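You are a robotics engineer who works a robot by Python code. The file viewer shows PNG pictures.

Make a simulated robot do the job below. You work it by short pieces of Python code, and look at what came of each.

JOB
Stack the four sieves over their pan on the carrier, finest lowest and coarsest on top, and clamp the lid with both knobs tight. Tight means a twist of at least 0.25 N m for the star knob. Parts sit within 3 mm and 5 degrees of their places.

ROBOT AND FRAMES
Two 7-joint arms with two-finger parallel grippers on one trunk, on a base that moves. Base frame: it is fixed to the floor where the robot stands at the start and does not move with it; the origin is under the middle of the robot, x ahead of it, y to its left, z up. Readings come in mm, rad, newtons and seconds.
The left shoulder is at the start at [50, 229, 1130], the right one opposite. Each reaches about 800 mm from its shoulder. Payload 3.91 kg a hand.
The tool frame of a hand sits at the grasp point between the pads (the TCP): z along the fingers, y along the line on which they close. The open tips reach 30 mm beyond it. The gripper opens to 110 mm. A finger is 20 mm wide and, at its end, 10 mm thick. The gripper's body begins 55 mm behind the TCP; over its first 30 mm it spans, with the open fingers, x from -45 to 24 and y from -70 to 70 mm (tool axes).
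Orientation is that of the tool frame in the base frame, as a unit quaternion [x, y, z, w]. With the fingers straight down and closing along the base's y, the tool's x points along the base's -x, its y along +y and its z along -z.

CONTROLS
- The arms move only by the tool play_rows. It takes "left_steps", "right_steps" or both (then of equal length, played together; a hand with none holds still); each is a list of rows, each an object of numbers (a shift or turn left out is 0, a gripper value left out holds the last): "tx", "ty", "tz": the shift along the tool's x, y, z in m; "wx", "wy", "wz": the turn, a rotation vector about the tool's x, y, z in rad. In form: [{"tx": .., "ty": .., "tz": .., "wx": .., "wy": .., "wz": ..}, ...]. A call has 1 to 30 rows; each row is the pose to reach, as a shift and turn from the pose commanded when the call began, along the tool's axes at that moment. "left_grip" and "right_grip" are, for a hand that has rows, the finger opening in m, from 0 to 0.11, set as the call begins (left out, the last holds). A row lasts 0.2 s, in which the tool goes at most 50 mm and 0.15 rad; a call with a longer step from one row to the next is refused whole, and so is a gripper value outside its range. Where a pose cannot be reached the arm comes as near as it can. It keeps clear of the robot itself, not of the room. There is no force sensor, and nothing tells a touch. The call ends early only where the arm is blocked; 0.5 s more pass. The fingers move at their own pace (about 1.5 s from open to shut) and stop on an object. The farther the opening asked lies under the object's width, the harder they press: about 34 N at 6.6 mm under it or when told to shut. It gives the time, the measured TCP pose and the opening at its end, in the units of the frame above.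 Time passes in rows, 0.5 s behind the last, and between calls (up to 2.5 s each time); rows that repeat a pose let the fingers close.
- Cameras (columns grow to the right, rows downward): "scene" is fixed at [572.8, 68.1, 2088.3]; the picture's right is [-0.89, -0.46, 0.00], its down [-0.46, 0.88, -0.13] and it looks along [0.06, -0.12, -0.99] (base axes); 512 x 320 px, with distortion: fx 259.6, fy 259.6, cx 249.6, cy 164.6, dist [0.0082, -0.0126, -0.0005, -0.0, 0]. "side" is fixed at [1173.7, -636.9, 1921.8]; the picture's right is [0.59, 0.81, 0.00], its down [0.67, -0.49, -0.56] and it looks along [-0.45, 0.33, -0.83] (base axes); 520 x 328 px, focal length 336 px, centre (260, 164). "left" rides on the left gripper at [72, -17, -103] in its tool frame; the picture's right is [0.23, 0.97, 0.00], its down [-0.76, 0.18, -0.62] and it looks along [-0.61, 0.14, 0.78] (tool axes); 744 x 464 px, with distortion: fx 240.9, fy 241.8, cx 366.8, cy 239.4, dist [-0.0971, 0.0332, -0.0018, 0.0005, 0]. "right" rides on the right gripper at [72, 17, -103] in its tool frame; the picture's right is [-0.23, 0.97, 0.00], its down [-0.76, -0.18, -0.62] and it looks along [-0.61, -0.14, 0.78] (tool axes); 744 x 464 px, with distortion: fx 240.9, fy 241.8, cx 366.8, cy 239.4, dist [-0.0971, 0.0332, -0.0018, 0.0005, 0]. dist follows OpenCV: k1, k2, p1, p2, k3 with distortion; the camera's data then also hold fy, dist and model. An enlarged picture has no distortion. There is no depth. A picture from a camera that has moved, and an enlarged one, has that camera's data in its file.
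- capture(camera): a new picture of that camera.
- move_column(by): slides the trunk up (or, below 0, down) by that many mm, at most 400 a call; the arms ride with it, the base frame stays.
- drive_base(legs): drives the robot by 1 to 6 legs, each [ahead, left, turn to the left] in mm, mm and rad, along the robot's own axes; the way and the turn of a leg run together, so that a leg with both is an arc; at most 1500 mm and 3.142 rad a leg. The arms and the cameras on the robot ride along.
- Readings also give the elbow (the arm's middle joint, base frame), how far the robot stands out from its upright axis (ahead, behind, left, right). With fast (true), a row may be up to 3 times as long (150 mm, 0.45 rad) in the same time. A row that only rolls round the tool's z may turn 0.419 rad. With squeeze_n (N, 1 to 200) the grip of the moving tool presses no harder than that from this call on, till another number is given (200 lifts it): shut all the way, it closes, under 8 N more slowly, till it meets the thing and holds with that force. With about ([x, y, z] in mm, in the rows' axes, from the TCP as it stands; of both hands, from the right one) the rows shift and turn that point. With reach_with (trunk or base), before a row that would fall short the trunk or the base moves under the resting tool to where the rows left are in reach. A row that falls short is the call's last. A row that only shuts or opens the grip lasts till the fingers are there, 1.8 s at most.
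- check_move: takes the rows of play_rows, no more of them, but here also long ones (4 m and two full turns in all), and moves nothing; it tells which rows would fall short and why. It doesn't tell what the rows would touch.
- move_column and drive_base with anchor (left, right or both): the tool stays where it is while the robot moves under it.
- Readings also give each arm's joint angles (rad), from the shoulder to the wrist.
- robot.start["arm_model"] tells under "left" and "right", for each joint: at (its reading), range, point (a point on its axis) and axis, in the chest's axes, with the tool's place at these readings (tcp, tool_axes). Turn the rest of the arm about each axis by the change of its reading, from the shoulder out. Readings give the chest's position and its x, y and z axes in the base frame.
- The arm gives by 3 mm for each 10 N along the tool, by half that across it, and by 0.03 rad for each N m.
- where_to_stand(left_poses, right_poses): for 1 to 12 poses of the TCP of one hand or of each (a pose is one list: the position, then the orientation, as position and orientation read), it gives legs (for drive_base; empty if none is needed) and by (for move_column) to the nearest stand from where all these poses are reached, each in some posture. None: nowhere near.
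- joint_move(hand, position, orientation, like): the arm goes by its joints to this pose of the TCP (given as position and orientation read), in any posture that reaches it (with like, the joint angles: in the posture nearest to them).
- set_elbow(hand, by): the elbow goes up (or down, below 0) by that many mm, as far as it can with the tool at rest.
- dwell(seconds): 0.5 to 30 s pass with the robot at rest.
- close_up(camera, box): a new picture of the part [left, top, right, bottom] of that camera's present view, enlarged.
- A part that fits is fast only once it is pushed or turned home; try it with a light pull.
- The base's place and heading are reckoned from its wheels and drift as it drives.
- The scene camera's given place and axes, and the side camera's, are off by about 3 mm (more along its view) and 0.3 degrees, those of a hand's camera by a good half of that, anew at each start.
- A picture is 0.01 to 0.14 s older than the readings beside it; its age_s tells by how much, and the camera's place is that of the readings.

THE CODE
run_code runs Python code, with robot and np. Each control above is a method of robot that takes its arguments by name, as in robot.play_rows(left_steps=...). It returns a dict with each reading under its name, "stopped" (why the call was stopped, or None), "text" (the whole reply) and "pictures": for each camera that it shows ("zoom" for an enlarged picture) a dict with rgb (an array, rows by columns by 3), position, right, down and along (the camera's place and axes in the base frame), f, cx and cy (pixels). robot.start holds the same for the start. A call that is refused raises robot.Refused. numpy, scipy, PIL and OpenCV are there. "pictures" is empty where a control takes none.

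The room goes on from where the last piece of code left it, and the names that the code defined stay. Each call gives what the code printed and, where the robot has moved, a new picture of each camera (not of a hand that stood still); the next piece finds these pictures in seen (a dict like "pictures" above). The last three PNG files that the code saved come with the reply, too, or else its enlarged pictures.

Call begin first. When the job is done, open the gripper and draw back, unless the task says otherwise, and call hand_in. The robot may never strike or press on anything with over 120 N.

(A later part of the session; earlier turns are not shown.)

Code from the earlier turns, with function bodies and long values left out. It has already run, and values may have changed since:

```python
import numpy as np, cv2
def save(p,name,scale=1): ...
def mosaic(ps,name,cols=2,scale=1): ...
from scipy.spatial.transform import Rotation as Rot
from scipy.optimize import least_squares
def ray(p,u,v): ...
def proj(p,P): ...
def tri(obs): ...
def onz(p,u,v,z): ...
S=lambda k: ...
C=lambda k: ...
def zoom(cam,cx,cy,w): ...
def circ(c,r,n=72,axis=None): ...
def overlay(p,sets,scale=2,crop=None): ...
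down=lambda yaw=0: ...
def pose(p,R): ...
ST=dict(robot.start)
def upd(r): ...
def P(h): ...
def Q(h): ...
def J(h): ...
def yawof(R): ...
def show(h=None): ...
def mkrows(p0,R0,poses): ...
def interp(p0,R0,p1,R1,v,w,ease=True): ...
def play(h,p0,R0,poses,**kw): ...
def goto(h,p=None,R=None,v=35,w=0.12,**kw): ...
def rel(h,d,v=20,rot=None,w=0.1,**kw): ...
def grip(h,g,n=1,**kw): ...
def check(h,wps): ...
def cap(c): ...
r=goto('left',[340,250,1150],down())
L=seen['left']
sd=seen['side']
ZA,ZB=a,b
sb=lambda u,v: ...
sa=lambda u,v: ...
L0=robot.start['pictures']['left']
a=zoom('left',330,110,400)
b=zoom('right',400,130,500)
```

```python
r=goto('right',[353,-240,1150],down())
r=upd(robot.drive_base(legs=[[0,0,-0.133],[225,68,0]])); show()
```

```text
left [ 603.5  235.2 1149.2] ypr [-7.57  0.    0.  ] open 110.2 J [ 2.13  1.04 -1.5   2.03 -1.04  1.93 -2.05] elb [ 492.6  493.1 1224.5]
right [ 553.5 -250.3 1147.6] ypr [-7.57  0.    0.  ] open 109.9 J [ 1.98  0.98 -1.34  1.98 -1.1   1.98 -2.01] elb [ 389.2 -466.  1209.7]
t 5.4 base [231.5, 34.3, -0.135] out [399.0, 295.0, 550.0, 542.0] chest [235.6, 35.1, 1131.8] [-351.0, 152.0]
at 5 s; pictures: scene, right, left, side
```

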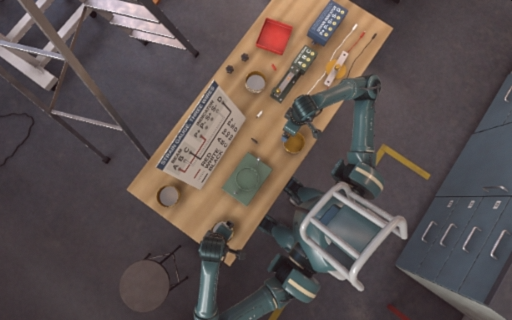

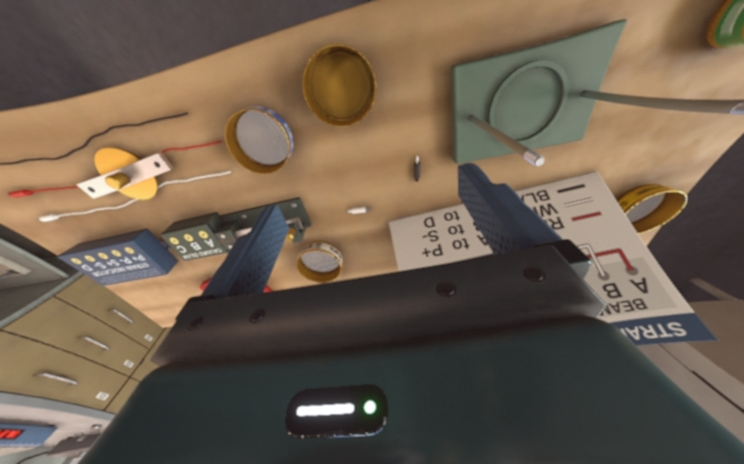

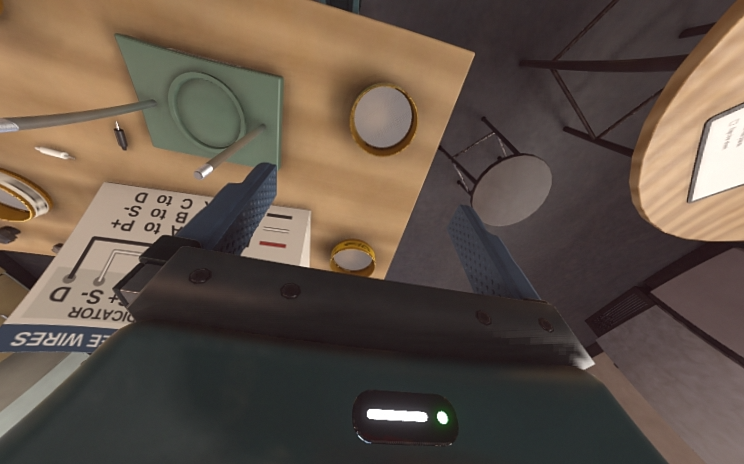

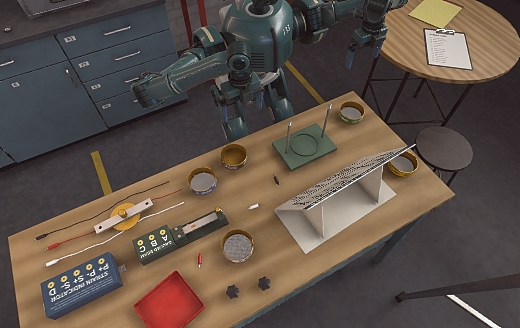

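```python
TH=-7.6
def line(a,b,n=10): return np.linspace(np.array(a,float),np.array(b,float),n)
def zoomat(cam,Pt,w):
    p=seen_now(cam); u,v=proj(p,Pt)[0]; return zoom(cam,u,v,w)
def seen_now(cam):
    if cam in('side','scene'): return robot.start['pictures'][cam]
    return cap(cam)
rodR=np.array([615.4,-98.1,1040]);rodL=np.array([638.4,69.7,1040]);ringc=np.array([627,-14.3,860])
sets=[circ(rodR,5,12),circ(rodL,5,12),circ(ringc,52,36),circ([507.3,-273.7,866],51.5,36),circ([614.5,259,866],51.5,36)]
zl=zoomat('left',ringc+[0,0,40],260); zr=zoomat('right',ringc+[0,0,40],260)
zl2=zoomat('left',[614.5,259,856],130); zr2=zoomat('right',[507.3,-273.7,856],130)
mosaic([overlay(p,sets,1) for p in (zl,zr,zl2,zr2)],'a.png')
```

```text
at 5 s; pictures: a.png
```

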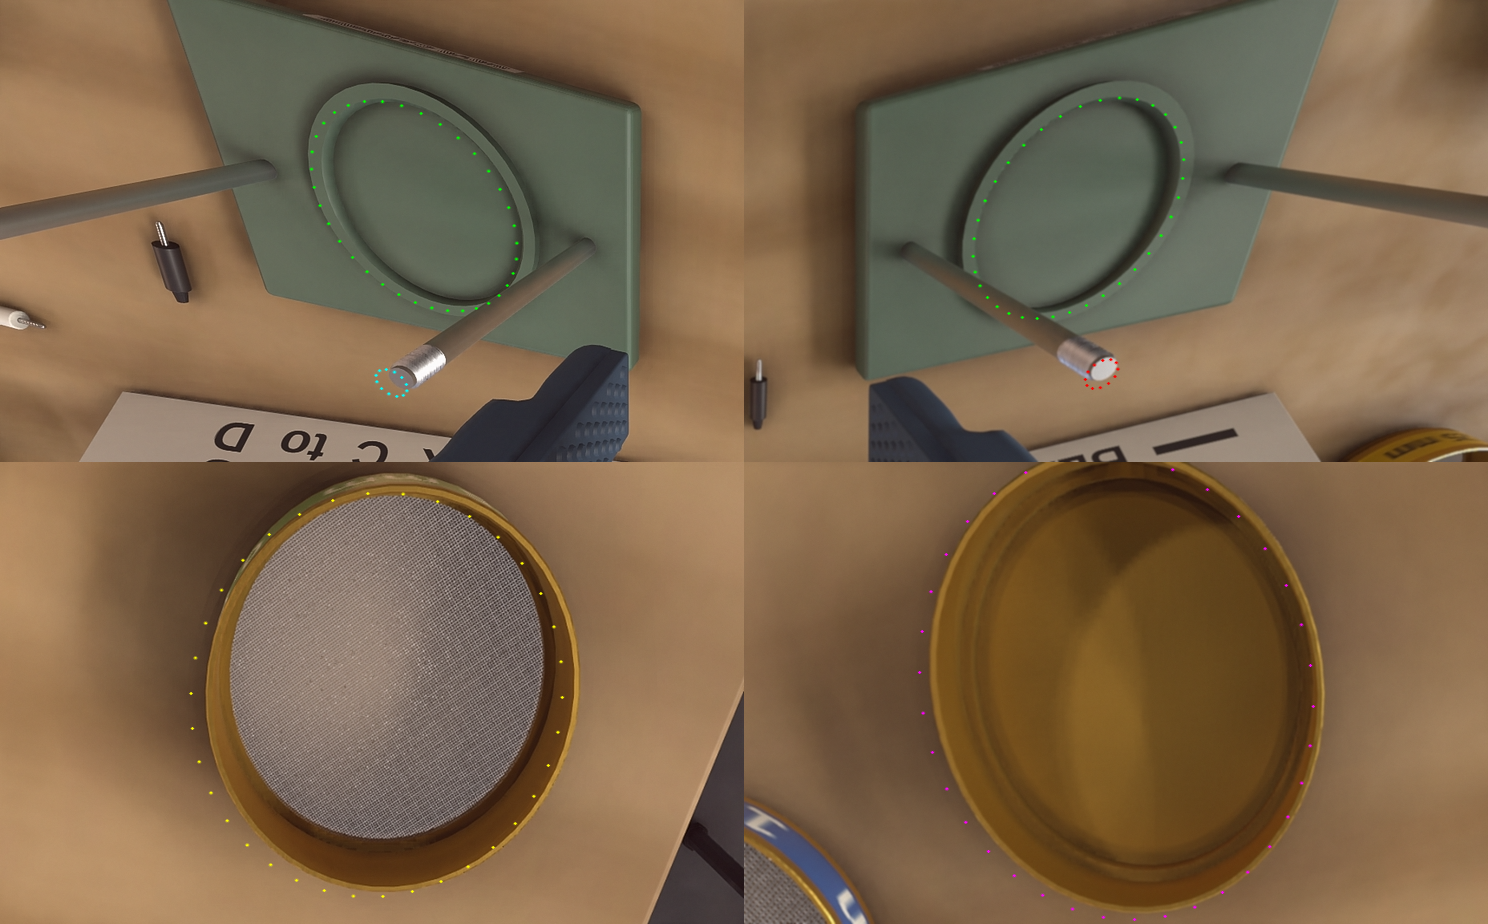

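```python
def zoomfit(cam,pts,margin=1.15,base=None):
    p=base if base is not None else seen_now(cam)
    uv=proj(p,pts); lo=uv.min(0); hi=uv.max(0); c=(lo+hi)/2
    H,W=p['rgb'].shape[:2]
    w=max((hi-lo)[0],(hi-lo)[1]*W/H)*margin; w=min(max(w,W/6),W)
    z=zoom(cam,c[0],c[1],w)
    if cam in('left','right'):
        z['tcp']=P(cam); z['R']=Q(cam); z['hand']=cam
    return z
def sievepts(c,m=8): return np.vstack([circ([c[0],c[1],866],52+m,24),circ([c[0],c[1],828],47+m,24)])
green=np.array([613,263,866.])
VL=[]
for yaw,z,off in ((0,1000,45),(0,930,45),(-35,960,45),(60,940,45),(120,940,45),(180,950,45),(180,1030,45),(90,1030,45)):
    R=down(TH+yaw); p=green-R.apply([off,0,0]); p[2]=z
    t=check('left',[(p,R)])
    if 'short' in t and 'would fall' in t: print(yaw,z,t); continue
    goto('left',p,R); robot.dwell(seconds=0.5); upd(robot.dwell(seconds=0.5)); show('left')
    VL.append(zoomfit('left',sievepts(green),1.05))
mosaic(VL,'a.png',3,0.7)
```

```text
left [659.6 258.7 999.7] ypr [-7.57  0.    0.  ] open 110.2 J [ 1.82  1.15 -1.67  2.06 -1.42  1.64 -2.22] elb [ 490.   508.5 1167.9]
left [657.9 256.6 930.7] ypr [-7.57  0.    0.  ] open 110.2 J [ 1.67  1.15 -1.73  2.08 -1.57  1.49 -2.21] elb [ 496.5  506.1 1146.1]
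left [644.8 232.  959.4] ypr [-42.56   0.     0.  ] open 110.2 J [ 1.74  1.1  -1.7   2.13 -1.5   1.55 -2.73] elb [ 507.   497.6 1155.7]
left [640.4 299.4 940.6] ypr [51.95  0.    0.  ] open 110.2 J [ 1.74  1.31 -1.76  2.14 -1.55  1.52 -1.27] elb [ 451.7  537.3 1142.1]
left [597.8 304.1 938.7] ypr [112.43   0.16   0.03] open 110.2 J [ 1.69  1.42 -1.7   2.3  -1.57  1.55 -0.17] elb [ 422.7  548.8 1133.5]
left [566.3 269.6 950.3] ypr [172.78   0.1   -0.24] open 110.2 J [ 1.71  1.36 -1.71  2.43 -1.55  1.55  1.07] elb [ 437.9  538.8 1147. ]
left [ 569.3  269.4 1028.6] ypr [172.2   -0.21   0.24] open 110.2 J [ 1.86  1.32 -1.54  2.37 -1.29  1.74  1.06] elb [ 444.2  536.3 1162.1]
left [ 620.4  307.4 1032.6] ypr [82.78  0.01  0.16] open 110.2 J [ 1.82  1.34 -1.53  2.17 -1.36  1.78 -0.72] elb [ 440.   539.5 1155.5]
at 31 s; pictures: scene, left, side, a.png
```

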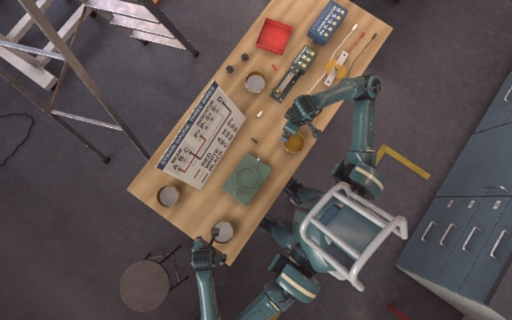

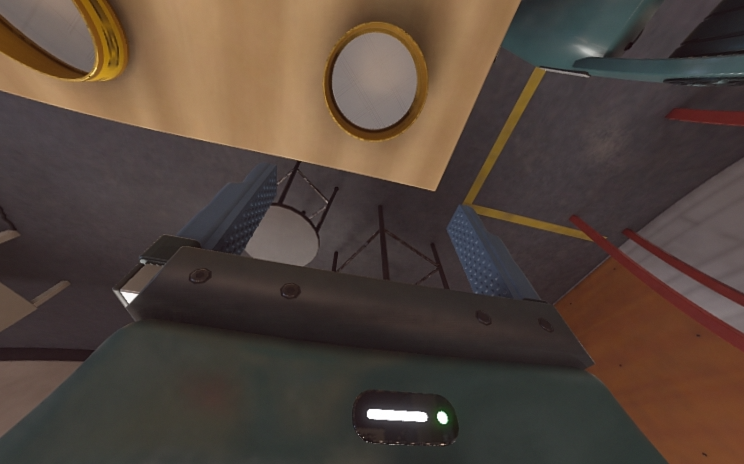

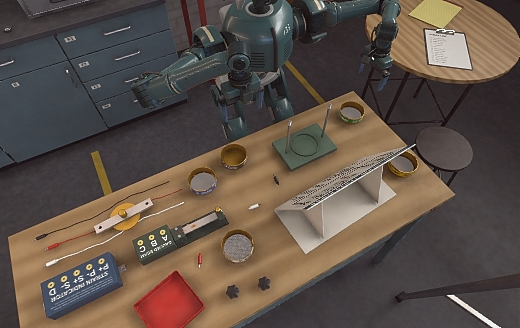

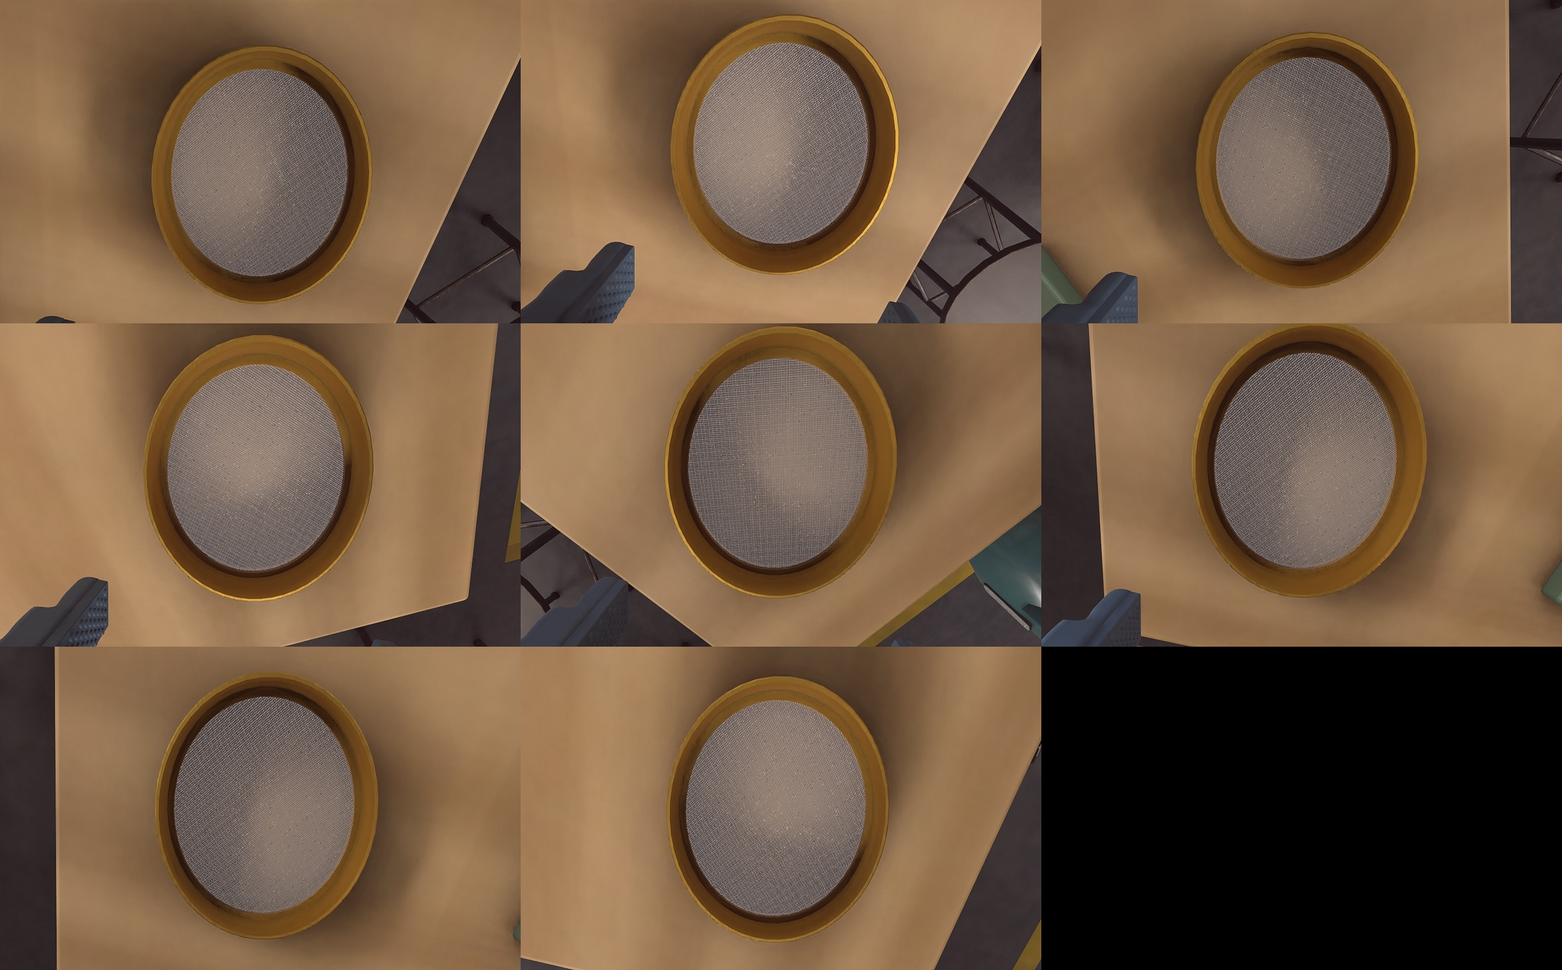

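```python
from scipy.ndimage import map_coordinates, gaussian_filter
CAL={'left':np.zeros(6),'right':np.zeros(6)}
def corr(p,c=None):
    if c is None:
        if 'hand' not in p or p.get('corrected'): return p
        c=CAL[p['hand']]
    M=np.stack([p['right'],p['down'],p['along']],1)
    U,_,Vt=np.linalg.svd(M); M=U@Vt
    q=dict(p); q['position']=p['position']+M@c[:3]
    M2=M@Rot.from_rotvec(c[3:]).as_matrix()
    q['right'],q['down'],q['along']=M2.T; q['corrected']=True
    return q
def rays(p,uv):
    uv=np.asarray(uv,float)
    if p.get('dist') is not None:
        K=np.array([[p['f'],0,p['cx']],[0,p.get('fy',p['f']),p['cy']],[0,0,1]])
        xy=cv2.undistortPointsIter(uv.reshape(-1,1,2),K,np.array(p['dist'],float),None,None,(3,50,1e-9))[:,0]
    else: xy=(uv-[p['cx'],p['cy']])/[p['f'],p.get('fy',p['f'])]
    return xy[:,:1]*p['right']+xy[:,1:]*p['down']+p['along']
def onzs(p,uv,z):
    d=rays(p,uv); return p['position']+d*((z-p['position'][2])/d[:,2])[:,None]
def chan(p,kind,s=1.0):
    im=np.stack([gaussian_filter(p['rgb'][...,i].astype(float),s) for i in range(3)],-1)
    if kind=='br': return im[...,2]/(im[...,0]+8)
    if kind=='gray': return im.mean(-1)/255
    if kind=='log': return np.log(im.mean(-1)+8)
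    if kind=='gr': return im[...,1]/(im[...,0]+8)
def edges(p,c,r,kind,sign,rng=4,n=90,thr=0.01,s=1.0,img=None):
    # edge points along radial lines in the plane z=c[2]; sign=+1: value rises outward
    I=chan(p,kind,s) if img is None else img
    out=[];rs=np.linspace(r-rng,r+rng,81)
    for a in np.linspace(0,2*np.pi,n,endpoint=False):
        Pn=np.stack([c[0]+rs*np.cos(a),c[1]+rs*np.sin(a),np.full(len(rs),c[2])],1)
        uv=proj(p,Pn)
        if uv[:,0].min()<1 or uv[:,1].min()<1 or uv[:,0].max()>I.shape[1]-2 or uv[:,1].max()>I.shape[0]-2: continue
        v=map_coordinates(I,[uv[:,1],uv[:,0]],order=1)
        g=np.gradient(gaussian_filter(v,1.0))/np.linalg.norm(np.gradient(uv,axis=0),axis=1)
        g=g*sign if sign else abs(g)
        i=np.argmax(g)
        if g[i]>thr and 1<i<79: out.append(uv[i])
    return np.array(out).reshape(-1,2)
def calib(V,c0,hand,it=3):
    x=np.array([c0[0],c0[1],866,51.8,838,47.,0,0,0,0,0,0.]); x[6:]=CAL[hand]
    for k in range(it):
        E=[]
        for p in V:
            q=corr(p,x[6:]); rng=(6,3,1.5)[min(k,2)]
            E.append((edges(q,[x[0],x[1],x[2]],x[3],'br',1,rng if k else 4),edges(q,[x[0],x[1],x[4]],x[5],'br',-1,rng)))
        def res(x,sep=False):
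            o=[]
            for p,(e1,e2) in zip(V,E):
                q=corr(p,x[6:])
                o.append(np.linalg.norm(onzs(q,e1,x[2])[:,:2]-x[:2],axis=1)-x[3])
                o.append(np.linalg.norm(onzs(q,e2,x[4])[:,:2]-x[:2],axis=1)-x[5])
            if sep: return o
            return np.concatenate(o+[x[6:9]/2*3,x[9:]/0.003*3])
        s=least_squares(res,x,loss='soft_l1',f_scale=0.4,x_scale=[1]*9+[.003]*3); x=s.x
        print(x[:9],x[9:]*1000,np.sqrt(np.mean(res(x)**2)))
    print([(len(o),round(float(np.median(o)),2),round(float(np.std(o)),2)) for o in res(x,True)])
    return x,E
xL,E=calib(VL,green,'left',4)
mosaic([overlay(corr(p,xL[6:]),[circ(xL[:3],xL[3],48),circ([xL[0],xL[1],xL[4]],xL[5],48)],1) for p in VL[:6]],'a.png',3,0.7)
print({k:v for k,v in VL[0].items() if k!='rgb'})
```

```text
[616.01 261.92 862.91  52.45 831.39  47.24  -2.65   3.32   0.23] [4.72 6.08 0.49] 0.8795314826902972
[616.29 261.8  863.55  52.57 831.48  47.31  -2.84   5.23   0.2 ] [10.04  6.12  0.55] 0.7508130172885759
[616.31 261.83 863.32  52.63 831.05  47.38  -2.97   5.11   0.22] [9.8  6.67 0.54] 0.7022226481846217
[616.31 261.84 863.35  52.63 831.02  47.38  -2.98   5.07   0.22] [9.67 6.73 0.56] 0.6923697721769879
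[(90, 0.0, 0.56), (90, -0.15, 0.33), (90, -0.29, 0.48), (90, -0.11, 0.59), (90, 0.16, 0.86), (90, 0.14, 0.58), (90, 0.19, 0.59), (90, -0.08, 0.54), (84, -0.5, 0.48), (90, -0.11, 0.49), (82, 0.4, 0.5), (90, 0.66, 0.61), (90, 0.05, 0.63), (90, 0.01, 0.37), (90, 0.06, 0.25), (90, -0.16, 0.25)]
{'position': array([ 584.1,  250.6, 1103.8]), 'right': array([-0.09,  1.  ,  0.  ]), 'down': array([0.78, 0.07, 0.62]), 'along': array([ 0.62,  0.06, -0.78]), 'f': 620.1, 'cx': 344.5, 'cy': 653.9, 'age_s': 0.04, 'tcp': array([659.6, 258.7, 999.7]), 'R': Rotation.from_matrix(array([[-0.99,  0.13,  0.  ],
                            [ 0.13,  0.99,  0.  ],
                            [ 0.  ,  0.  , -1.  ]])), 'hand': 'left'}
at 31 s; pictures: a.png
```

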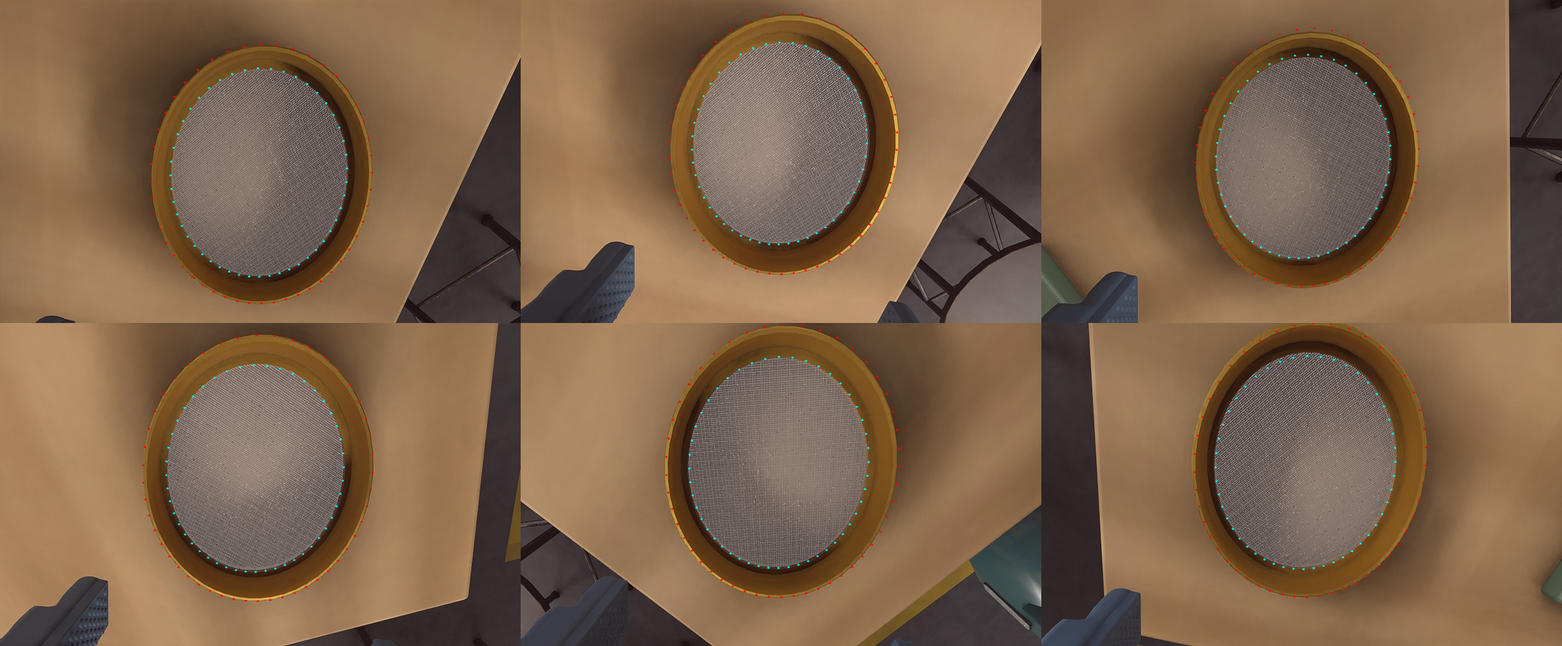

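```python
def jitter(q,p,j):
    # pose noise of the hand: j = shift(3), turn(3) about the TCP
    q=dict(q); Rj=Rot.from_rotvec(j[3:])
    q['position']=p['tcp']+Rj.apply(q['position']-p['tcp'])+j[:3]
    for k in('right','down','along'): q[k]=Rj.apply(q[k])
    return q
def calib2(V,x0,it=3,fixgeo=None):
    n=len(V); x=np.concatenate([x0,np.zeros(6*n)])
    cam=lambda x,i:jitter(corr(V[i],x[6:12]),V[i],x[12+6*i:18+6*i])
    for k in range(it):
        rng=(4,2,1.2)[min(k,2)]
        E=[(edges(cam(x,i),[x[0],x[1],x[2]],x[3],'br',1,rng,60),edges(cam(x,i),[x[0],x[1],x[4]],x[5],'br',-1,rng,60)) for i in range(n)]
        def res(x,sep=False):
            o=[]
            for i,(e1,e2) in enumerate(E):
                q=cam(x,i)
                o.append(np.linalg.norm(onzs(q,e1,x[2])[:,:2]-x[:2],axis=1)-x[3])
                o.append(np.linalg.norm(onzs(q,e2,x[4])[:,:2]-x[:2],axis=1)-x[5])
            if sep: return o
            d=np.concatenate(o); d=np.sign(d)*np.sqrt(2*0.25**2*(np.sqrt(1+(d/0.25)**2)-1))/0.4
            jj=x[12:].reshape(n,6)/[.5,.5,.5,.002,.002,.002]
            return np.concatenate([d,x[6:9]/1.7,x[9:12]/0.003,jj.ravel()])
        s=least_squares(res,x,x_scale=[1]*9+[.003]*3+([1]*3+[.003]*3)*n); x=s.x
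    cov=np.linalg.inv(s.jac.T@s.jac); sd_=np.sqrt(np.diag(cov))
    print(x[:9],x[9:12]*1000); print('sd',sd_[:9],sd_[9:12]*1000)
    print([round(float(np.std(o)),2) for o in res(x,True)])
    print(x[12:].reshape(n,6)*[1,1,1,1000,1000,1000])
    return x[:12]
x0=np.array([616.3,261.8,864,52.5,832,47.3,0,0,0,0,0,0.])
xL=calib2(VL,x0)
CAL['left']=xL[6:]
def toolpts(p,T): return p['tcp']+p['R'].apply(np.array(T,float))
ims=[]
for h in('left','right'):
    for sgn in(-1,1):
        T=np.array([[x,sgn*y,z] for x in(-10,10) for y in(55,65) for z in(30,20,10,0)])
        z=zoomfit(h,P(h)+Q(h).apply(T),1.4)
        ims.append(overlay(corr(z),[toolpts(z,T)],1))
mosaic(ims,'a.png')
```

```text
[616.29 261.85 861.55  52.54 831.56  46.83  -1.63   1.11   0.82] [-2.46  0.75  0.87]
sd [0.21 0.21 2.02 0.27 2.13 0.24 0.4  1.13 1.37] [2.03 2.21 2.54]
[0.47, 0.16, 0.53, 0.28, 0.43, 0.26, 0.52, 0.23, 0.59, 0.31, 0.2, 0.22, 0.19, 0.16, 0.11, 0.16]
[[-0.4  -0.02 -0.2  -1.1   0.12  0.03]
 [ 0.49 -0.42  0.93 -1.99 -0.84  0.24]
 [-0.64  0.4  -0.29  0.34 -0.07  0.12]
 [ 0.7   0.72  1.11 -0.18 -0.39  0.14]
 [-0.27  0.19  0.54 -0.84  1.38 -0.13]
 [-0.8  -0.29 -1.82 -0.29  2.35 -0.33]
 [ 0.88 -0.19 -0.31 -1.65 -1.14 -0.03]
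 [ 0.03 -0.4   0.04 -0.97  0.46  0.05]]
at 31 s; pictures: a.png
```

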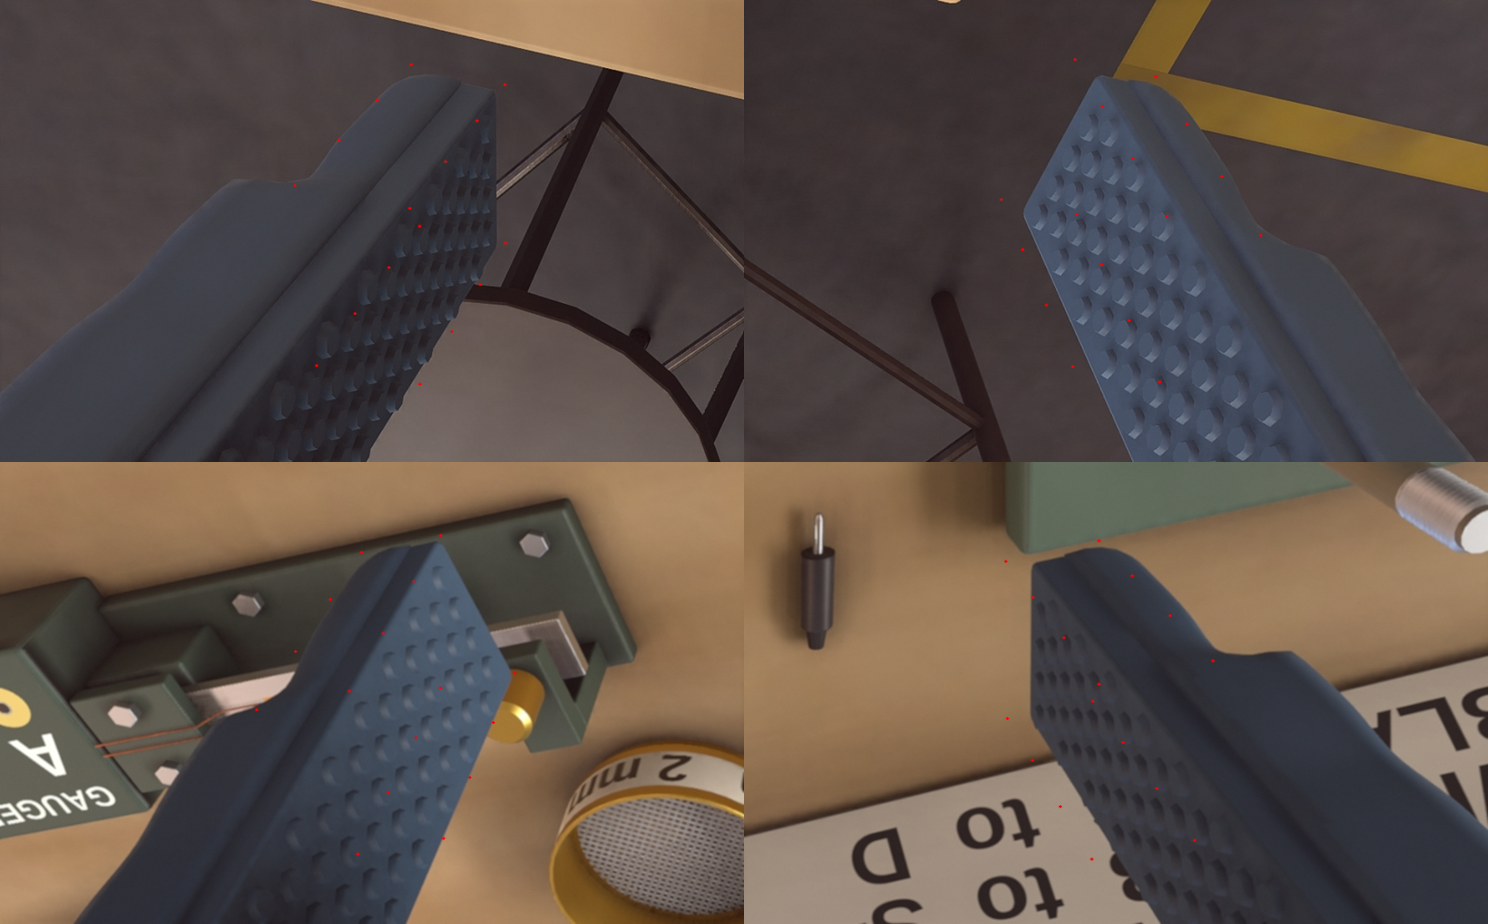

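```python
green=xL[:3].copy()
goto('left',[600,300,1100],down(TH))
blue=np.array([528,-425,864.])
VR=[]
for yaw,z,off in ((0,1040,45),(0,940,45),(35,960,45),(-60,940,45),(-120,940,45),(-180,950,45),(-180,1030,45),(-90,1030,45),(0,980,20)):
    R=down(TH+yaw); p=blue-R.apply([off,0,0]); p[2]=z
    t=check('right',[(p,R)])
    if 'would fall' in t: print(yaw,z,t); continue
    goto('right',p,R); upd(robot.dwell(seconds=0.5)); show('right')
    VR.append(zoomfit('right',sievepts(blue),1.05))
x0=np.array([528,-425,863,52.5,832,47.,0,0,0,0,0,0.])
xR=calib2(VR,x0,4)
mosaic([overlay(corr(p,xR[6:]),[circ(xR[:3],xR[3],48),circ([xR[0],xR[1],xR[4]],xR[5],48)],1) for p in VR[:9]],'a.png',3,0.6)
```

```text
right [ 574.1 -433.4 1039.7] ypr [-7.57  0.    0.  ] open 109.9 J [ 1.8   1.37 -1.53  1.82 -1.46  1.81 -2.68] elb [ 293.2 -507.5 1155.1]
right [ 570.8 -429.3  939.9] ypr [-7.57  0.    0.  ] open 109.9 J [ 1.61  1.42 -1.65  1.88 -1.58  1.53 -2.68] elb [ 282.5 -507.8 1142.7]
35 960 right hand would fall short: row 1 (row 1: joint 7 at its end (1 is at the shoulder); short by 10.0 mm and 0.209 rad; another posture of the arm reaches the last pose; with reach_with the robot looks for a place from which the rows are in reach)
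right [ 545.1 -466.1  940.6] ypr [-67.57  -0.06  -0.1 ] open 109.9 J [ 1.56  1.52 -1.59  1.87 -1.58  1.54 -1.75] elb [ 249.  -508.3 1139.7]
right [ 502.2 -460.6  939.6] ypr [-127.9     0.26   -0.  ] open 109.9 J [ 1.5   1.67 -1.54  2.01 -1.58  1.53 -0.7 ] elb [ 207.7 -503.7 1141.8]
right [ 482.6 -419.6  950. ] ypr [172.55  -0.23   0.01] open 109.9 J [ 1.47  1.7  -1.47  2.18 -1.56  1.57  0.48] elb [ 194.5 -502.  1140.7]
right [ 482.2 -418.1 1029.8] ypr [172.55  -0.23   0.01] open 109.9 J [ 1.57  1.66 -1.27  2.14 -1.41  1.83  0.5 ] elb [ 204.9 -505.5 1142.8]
right [ 524.6 -468.7 1030.8] ypr [-97.87  -0.05   0.41] open 109.9 J [ 1.49  1.56 -1.21  1.89 -1.48  1.83 -1.23] elb [ 235.6 -506.6 1137.8]
right [ 546.3 -429.2  979.2] ypr [-7.45  0.13  0.22] open 109.9 J [ 1.33  1.49 -1.22  1.96 -1.54  1.68 -2.67] elb [ 257.8 -510.  1136.5]
[ 530.8  -428.03  860.38   52.22  829.73   46.93    0.15    0.7     0.59] [0.09 1.74 1.22]
sd [0.22 0.22 1.97 0.23 2.07 0.21 0.39 1.13 1.37] [1.89 2.15 2.49]
[0.19, 0.22, 0.15, 0.25, 0.16, 0.2, 0.19, 0.22, 0.17, 0.2, 0.22, 0.18, 0.21, 0.17, 0.13, 0.23]
[[ 0.19  0.41 -0.2   0.68 -0.91 -0.3 ]
 [-0.38 -0.72 -0.24 -0.23  0.17  0.47]
 [ 0.69 -0.06 -0.01 -0.02 -1.08 -0.41]
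 [-1.25  0.07 -0.51  0.72  1.99  0.68]
 [-0.89 -0.18  0.23 -0.18  0.96 -0.26]
 [ 1.19  0.13 -0.4  -0.6  -2.32  0.29]
 [ 0.64  0.22 -0.55 -0.14 -0.84 -0.39]
 [-0.18  0.15  1.67  0.02  0.25 -0.03]]
at 57 s; pictures: scene, right, left, side, a.png
```

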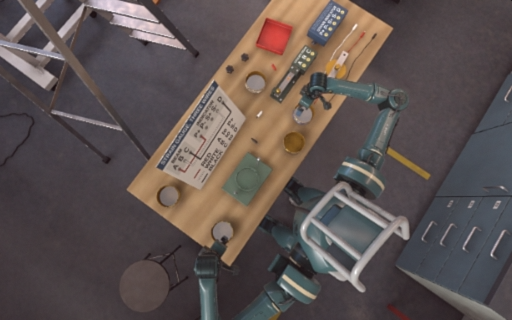

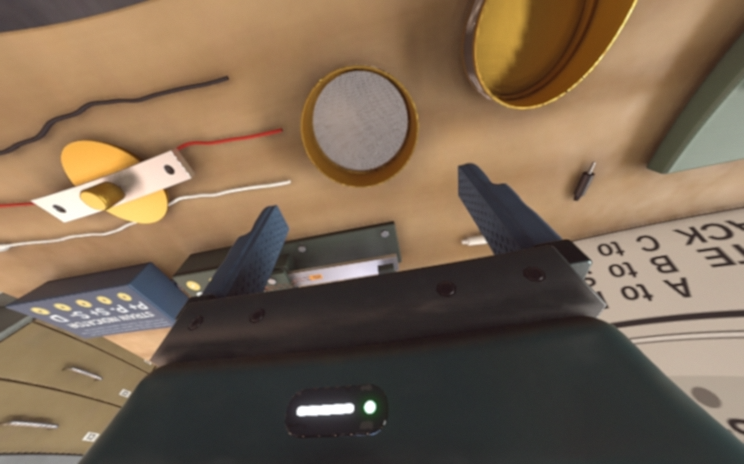

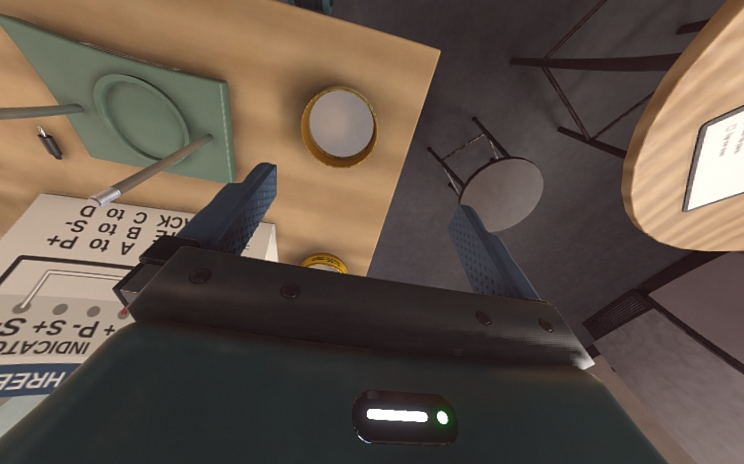

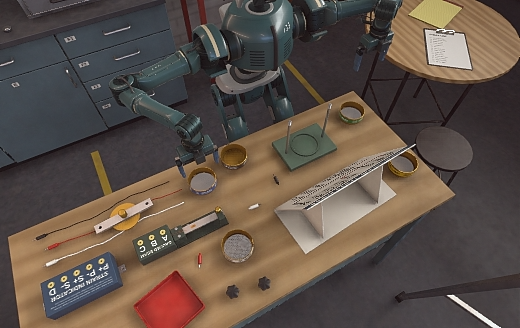

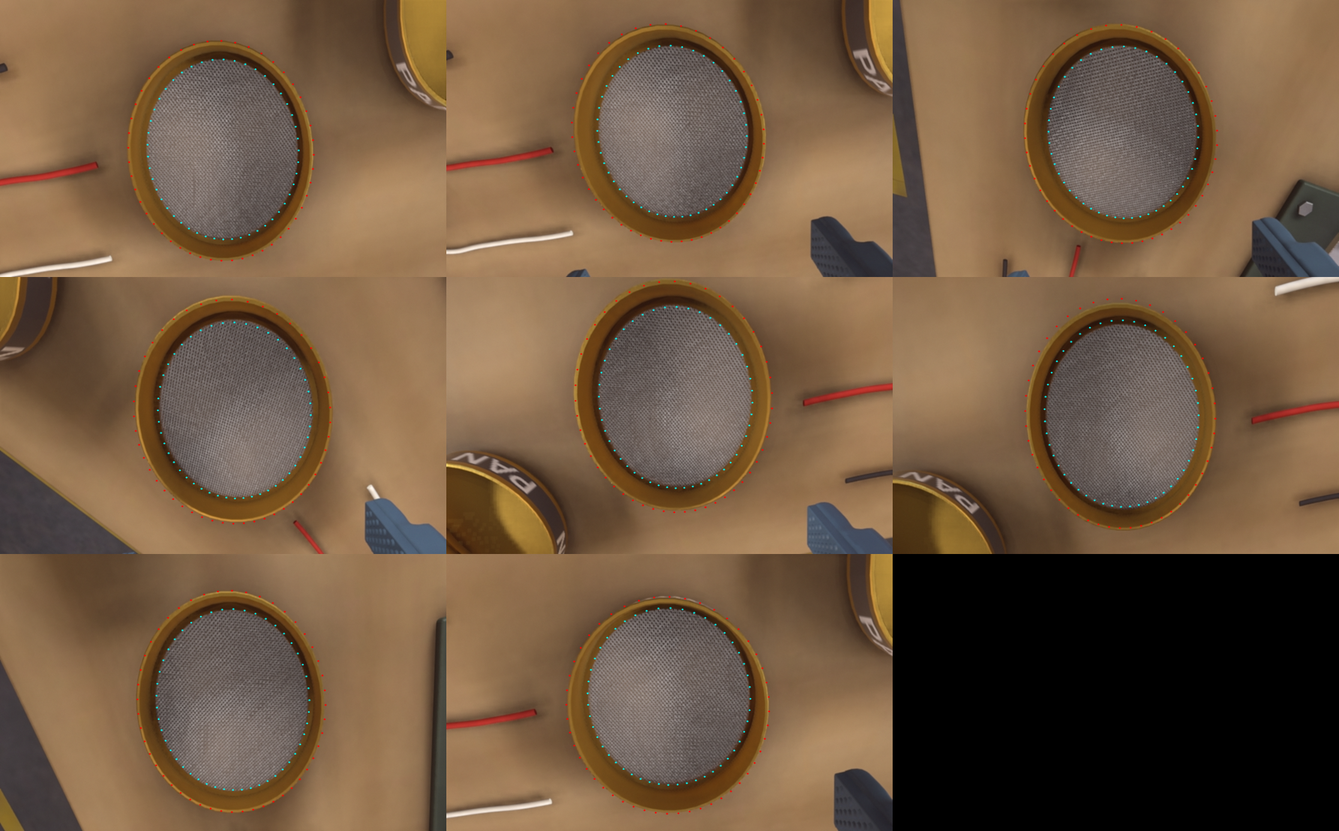

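```python
CAL['right']=xR[6:]; blue=np.array([530.8,-428.0,861])
def fitc(p,c,r,kind='br',sign=1,rngs=(5,2.5,1.2),free_r=False,thr=0.01,s=1.0,sel=None):
    q=corr(p); c=np.array(c,float).copy(); I=chan(q,kind,s)
    for rng in rngs:
        e=edges(q,c,r,kind,sign,rng,120,thr,img=I); X=onzs(q,e,c[2])[:,:2]
        if sel is not None: X=X[sel(X)]
        f=lambda x:np.linalg.norm(X-x[:2],axis=1)-(x[2] if free_r else r)
        so=least_squares(f,[c[0],c[1],r],loss='cauchy',f_scale=0.3); c[:2]=so.x[:2]
        if free_r: r=so.x[2]
    return np.array([c[0],c[1],r,np.median(abs(f(so.x))),len(X)])
def look(h,p,R,pts,m=1.05,**kw):
    t=check(h,[(p,R)])
    if 'would fall' in t: print(t); return None
    goto(h,p,R,**kw); upd(robot.dwell(seconds=0.5)); return zoomfit(h,pts,m)
pan=np.array([508,-272,861.]); VP=[]
for yaw,z in((0,970),(-45,945),(-75,945),(-120,960)):
    R=down(TH+yaw); p=pan-R.apply([50,0,0]); p[2]=z
    z_=look('right',p,R,sievepts(pan)); VP.append(z_); print(fitc(z_,pan,52.3,free_r=True))
goto('right',[520,-260,1100],down(TH-60))
ring=np.array([628,-13,856.]); VC=[]
for yaw,off,z in((-75,[60,10,0],1090),(-40,[72,17,0],1090),(0,[72,17,0],1090),(-120,[72,17,0],1090)):
    R=down(TH+yaw); p=ring-R.apply(off); p[2]=z
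    z_=look('right',p,R,circ(ring,75)); show('right')
    if z_ is not None:
        z_['full']=cap('right'); z_['full'].update(tcp=P('right'),R=Q('right'),hand='right'); VC.append(z_)
mosaic(VC,'a.png'); mosaic([v['full'] for v in VC],'b.png')
```

```text
[ 508.82 -271.65   51.92    0.11  120.  ]
[ 509.66 -271.63   51.7     0.12  109.  ]
[ 508.92 -270.94   51.75    0.11  109.  ]
[ 509.66 -272.01   50.96    0.2   120.  ]
right [ 624.1  -74.4 1092.3] ypr [-82.78   0.08   0.09] open 109.9 J [ 1.83  0.44 -1.42  1.78 -1.28  1.76 -0.44] elb [ 517.8 -347.9 1217.9]
right [ 664.   -75.  1090.1] ypr [-47.65   0.     0.  ] open 109.9 J [ 1.83  0.39 -1.46  1.62 -1.32  1.76 -1.17] elb [ 525.1 -332.4 1217. ]
right [ 696.9  -40.9 1089.2] ypr [-7.57 -0.01 -0.11] open 109.9 J [ 1.79  0.23 -1.43  1.42 -1.39  1.79 -1.92] elb [ 546.  -288.8 1210.4]
right [ 570.5  -60.2 1089.5] ypr [-127.38   -0.26    0.26] open 109.9 J [ 2.    0.45 -1.55  1.96 -1.14  1.62  0.47] elb [ 499.7 -352.  1259.4]
at 80 s; pictures: scene, right, side, a.png, b.png
```

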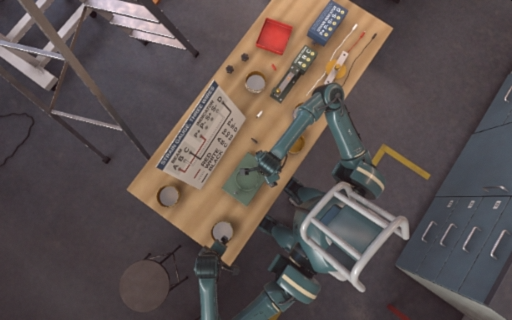

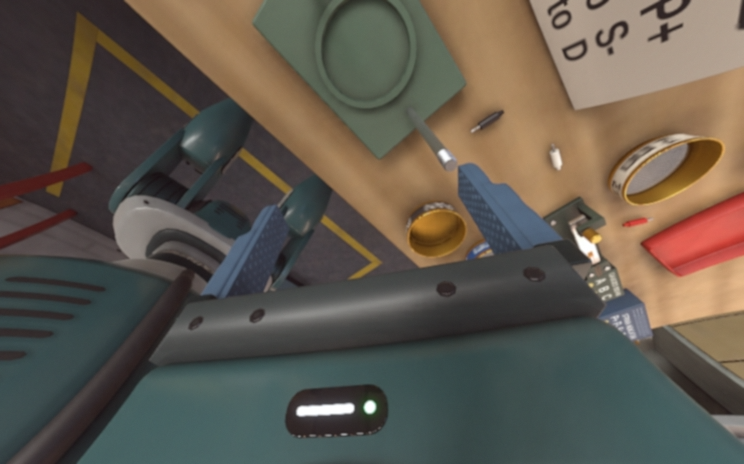

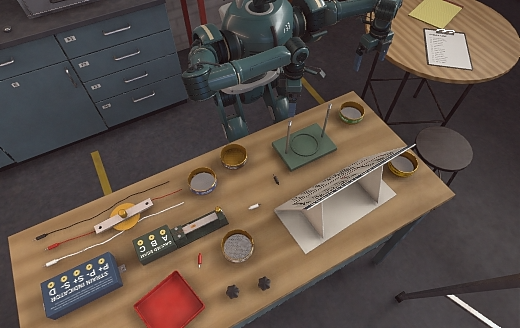

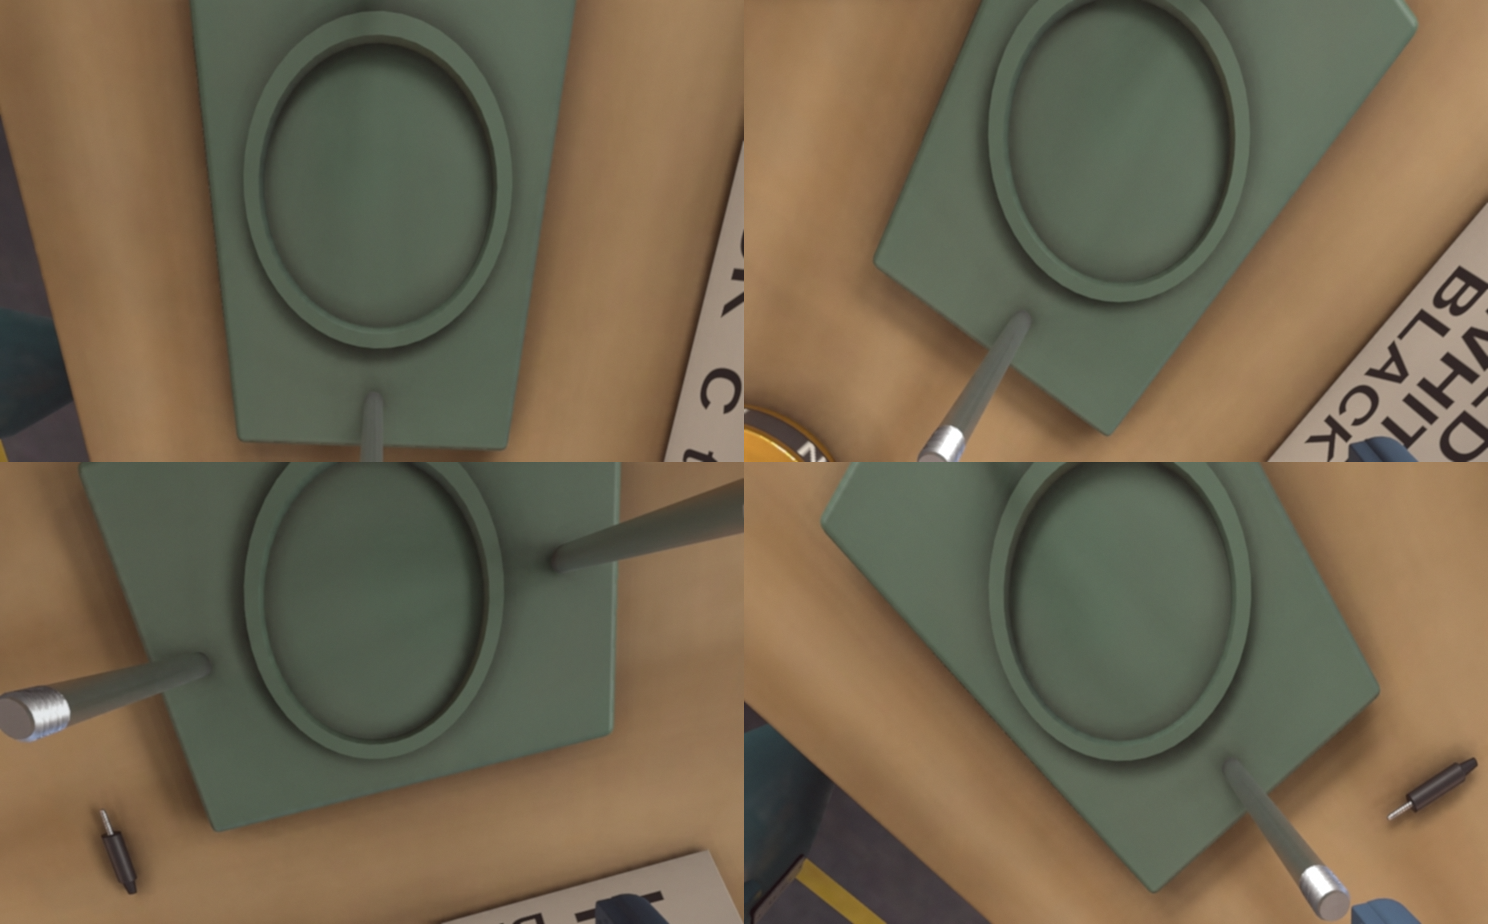

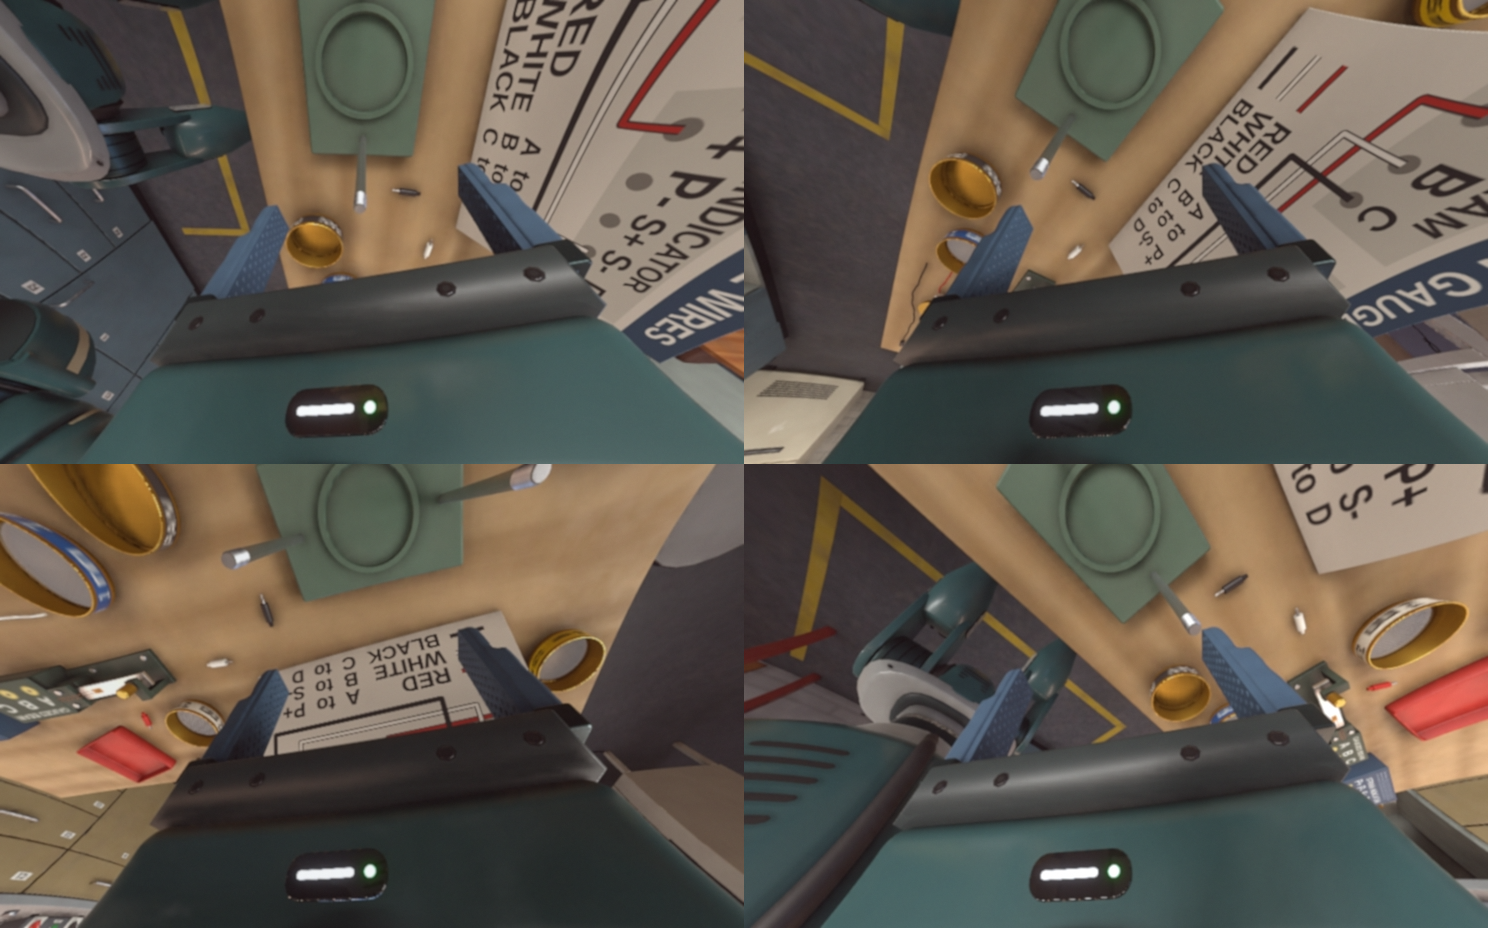

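```python
zl.update(hand='left'); zr.update(hand='right')
for z in (852,857):
    print('z',z)
    for v in VC+[zl,zr]:
        print(fitc(v,[628,-13,z],58.5,'log',-1,(4,2,1),True,0.004), fitc(v,[628,-13,z],51,'log',1,(4,2,1),True,0.004))
F=[corr(v['full']) for v in VC]; Vc=[corr(v) for v in VC]
print('rodR',tri([(Vc[2],17,718-462),(Vc[3],1331-744,908-462),(F[0],359,207),(F[1],1038-744,174),(corr(zr),1103-744,369)]))
print('rodL',tri([(F[2],542,472-464),(corr(zl),402,376)]))
print('plate corners',tri([(Vc[0],240,440),(Vc[1],875-744,262),(Vc[2],81,466-462),(corr(zl),160,0)][:3]),tri([(Vc[0],507,447),(Vc[1],1108-744,434),(Vc[2],217,829-462),(Vc[3],1379-744,691-462),(corr(zl),269,292)]))
```

```text
z 852
[629.98 -12.45  58.19   0.07 120.  ] [630.5  -11.22  50.65   0.2  120.  ]
[628.55 -11.86  58.21   0.07  96.  ] [629.21 -10.78  50.59   0.14 105.  ]
[627.99 -12.33  58.12   0.07  95.  ] [628.69 -11.34  50.54   0.2  105.  ]
[629.57 -12.73  58.27   0.06  95.  ] [630.36 -11.5   50.9    0.28 101.  ]
[628.7  -14.73  58.51   0.14 103.  ] [628.48 -13.22  50.58   0.45 120.  ]
[629.12  -9.99  58.34   0.13 103.  ] [628.97  -9.61  51.48   0.2  119.  ]
z 857
[630.02 -12.29  57.34   0.07 120.  ] [630.55 -11.09  49.92   0.19 120.  ]
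[628.56 -11.85  57.35   0.07  96.  ] [629.21 -10.79  49.85   0.14 105.  ]
[627.98 -12.35  57.27   0.07  95.  ] [628.67 -11.37  49.79   0.19 105.  ]
[629.55 -12.73  57.42   0.05  95.  ] [630.33 -11.52  50.15   0.26 101.  ]
[627.49 -11.7   57.78   0.12 103.  ] [627.71 -10.92  50.48   0.51 120.  ]
[627.33 -12.63  57.61   0.13 103.  ] [627.18 -12.27  50.84   0.2  118.  ]
rodR (array([ 617.32,  -95.01, 1036.25]), [0.9, 1.4, 0.8, 0.9, 0.0])
rodL (array([ 639.48,   71.12, 1037.16]), [0.5, 0.5])
plate corners (array([551.73, -97.6 , 882.69]), [1.1, 0.2, 1.0]) (array([ 686.  , -127.23,  848.55]), [2.4, 0.8, 1.6, 1.1, 1.2])
at 80 s; pictures: none, as the robot has not moved
```

```python
ring=np.array([628.6,-12.1,856.]); rodR=np.array([617.3,-95.5,1036.5]); rodL=np.array([639.6,71.5,1036.5])
pan=np.array([509.3,-271.6,860.5])
def pinchpose(h,c,yaw,z):
    R=down(TH+yaw); s=1 if h=='right' else -1
    p=np.array(c,float)-R.apply([0,s*51,0]); p[2]=z
    return p,R
p,R=pinchpose('right',pan,-60,930)
print(check('right',[([p[0],p[1],1090],R),(p,R),([p[0],p[1],872],R)]))
goto('right',[p[0],p[1],1090],R,grip=32); goto('right',p,R); goto('right',p,R); show('right')
goto('right',[p[0],p[1],873],R,v=15); show('right')
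z=zoomfit('right',sievepts(pan)); save(overlay(corr(z),[circ(pan,52.3)],1.5),'a.png')
```

```text
every row is in reach
right [ 461.  -292.8  931.5] ypr [-67.57   0.1   -0.06] open 32.6 J [ 1.48  1.51 -1.58  2.51 -1.65  1.51 -1.1 ] elb [ 254.8 -508.  1137.8]
right [ 464.8 -292.7  871.6] ypr [-67.67  -0.38  -0.16] open 32.6 J [ 1.33  1.46 -1.69  2.46 -1.87  1.38 -1.06] elb [ 265.2 -508.7 1126.5]
at 86 s; pictures: scene, right, side, a.png
```

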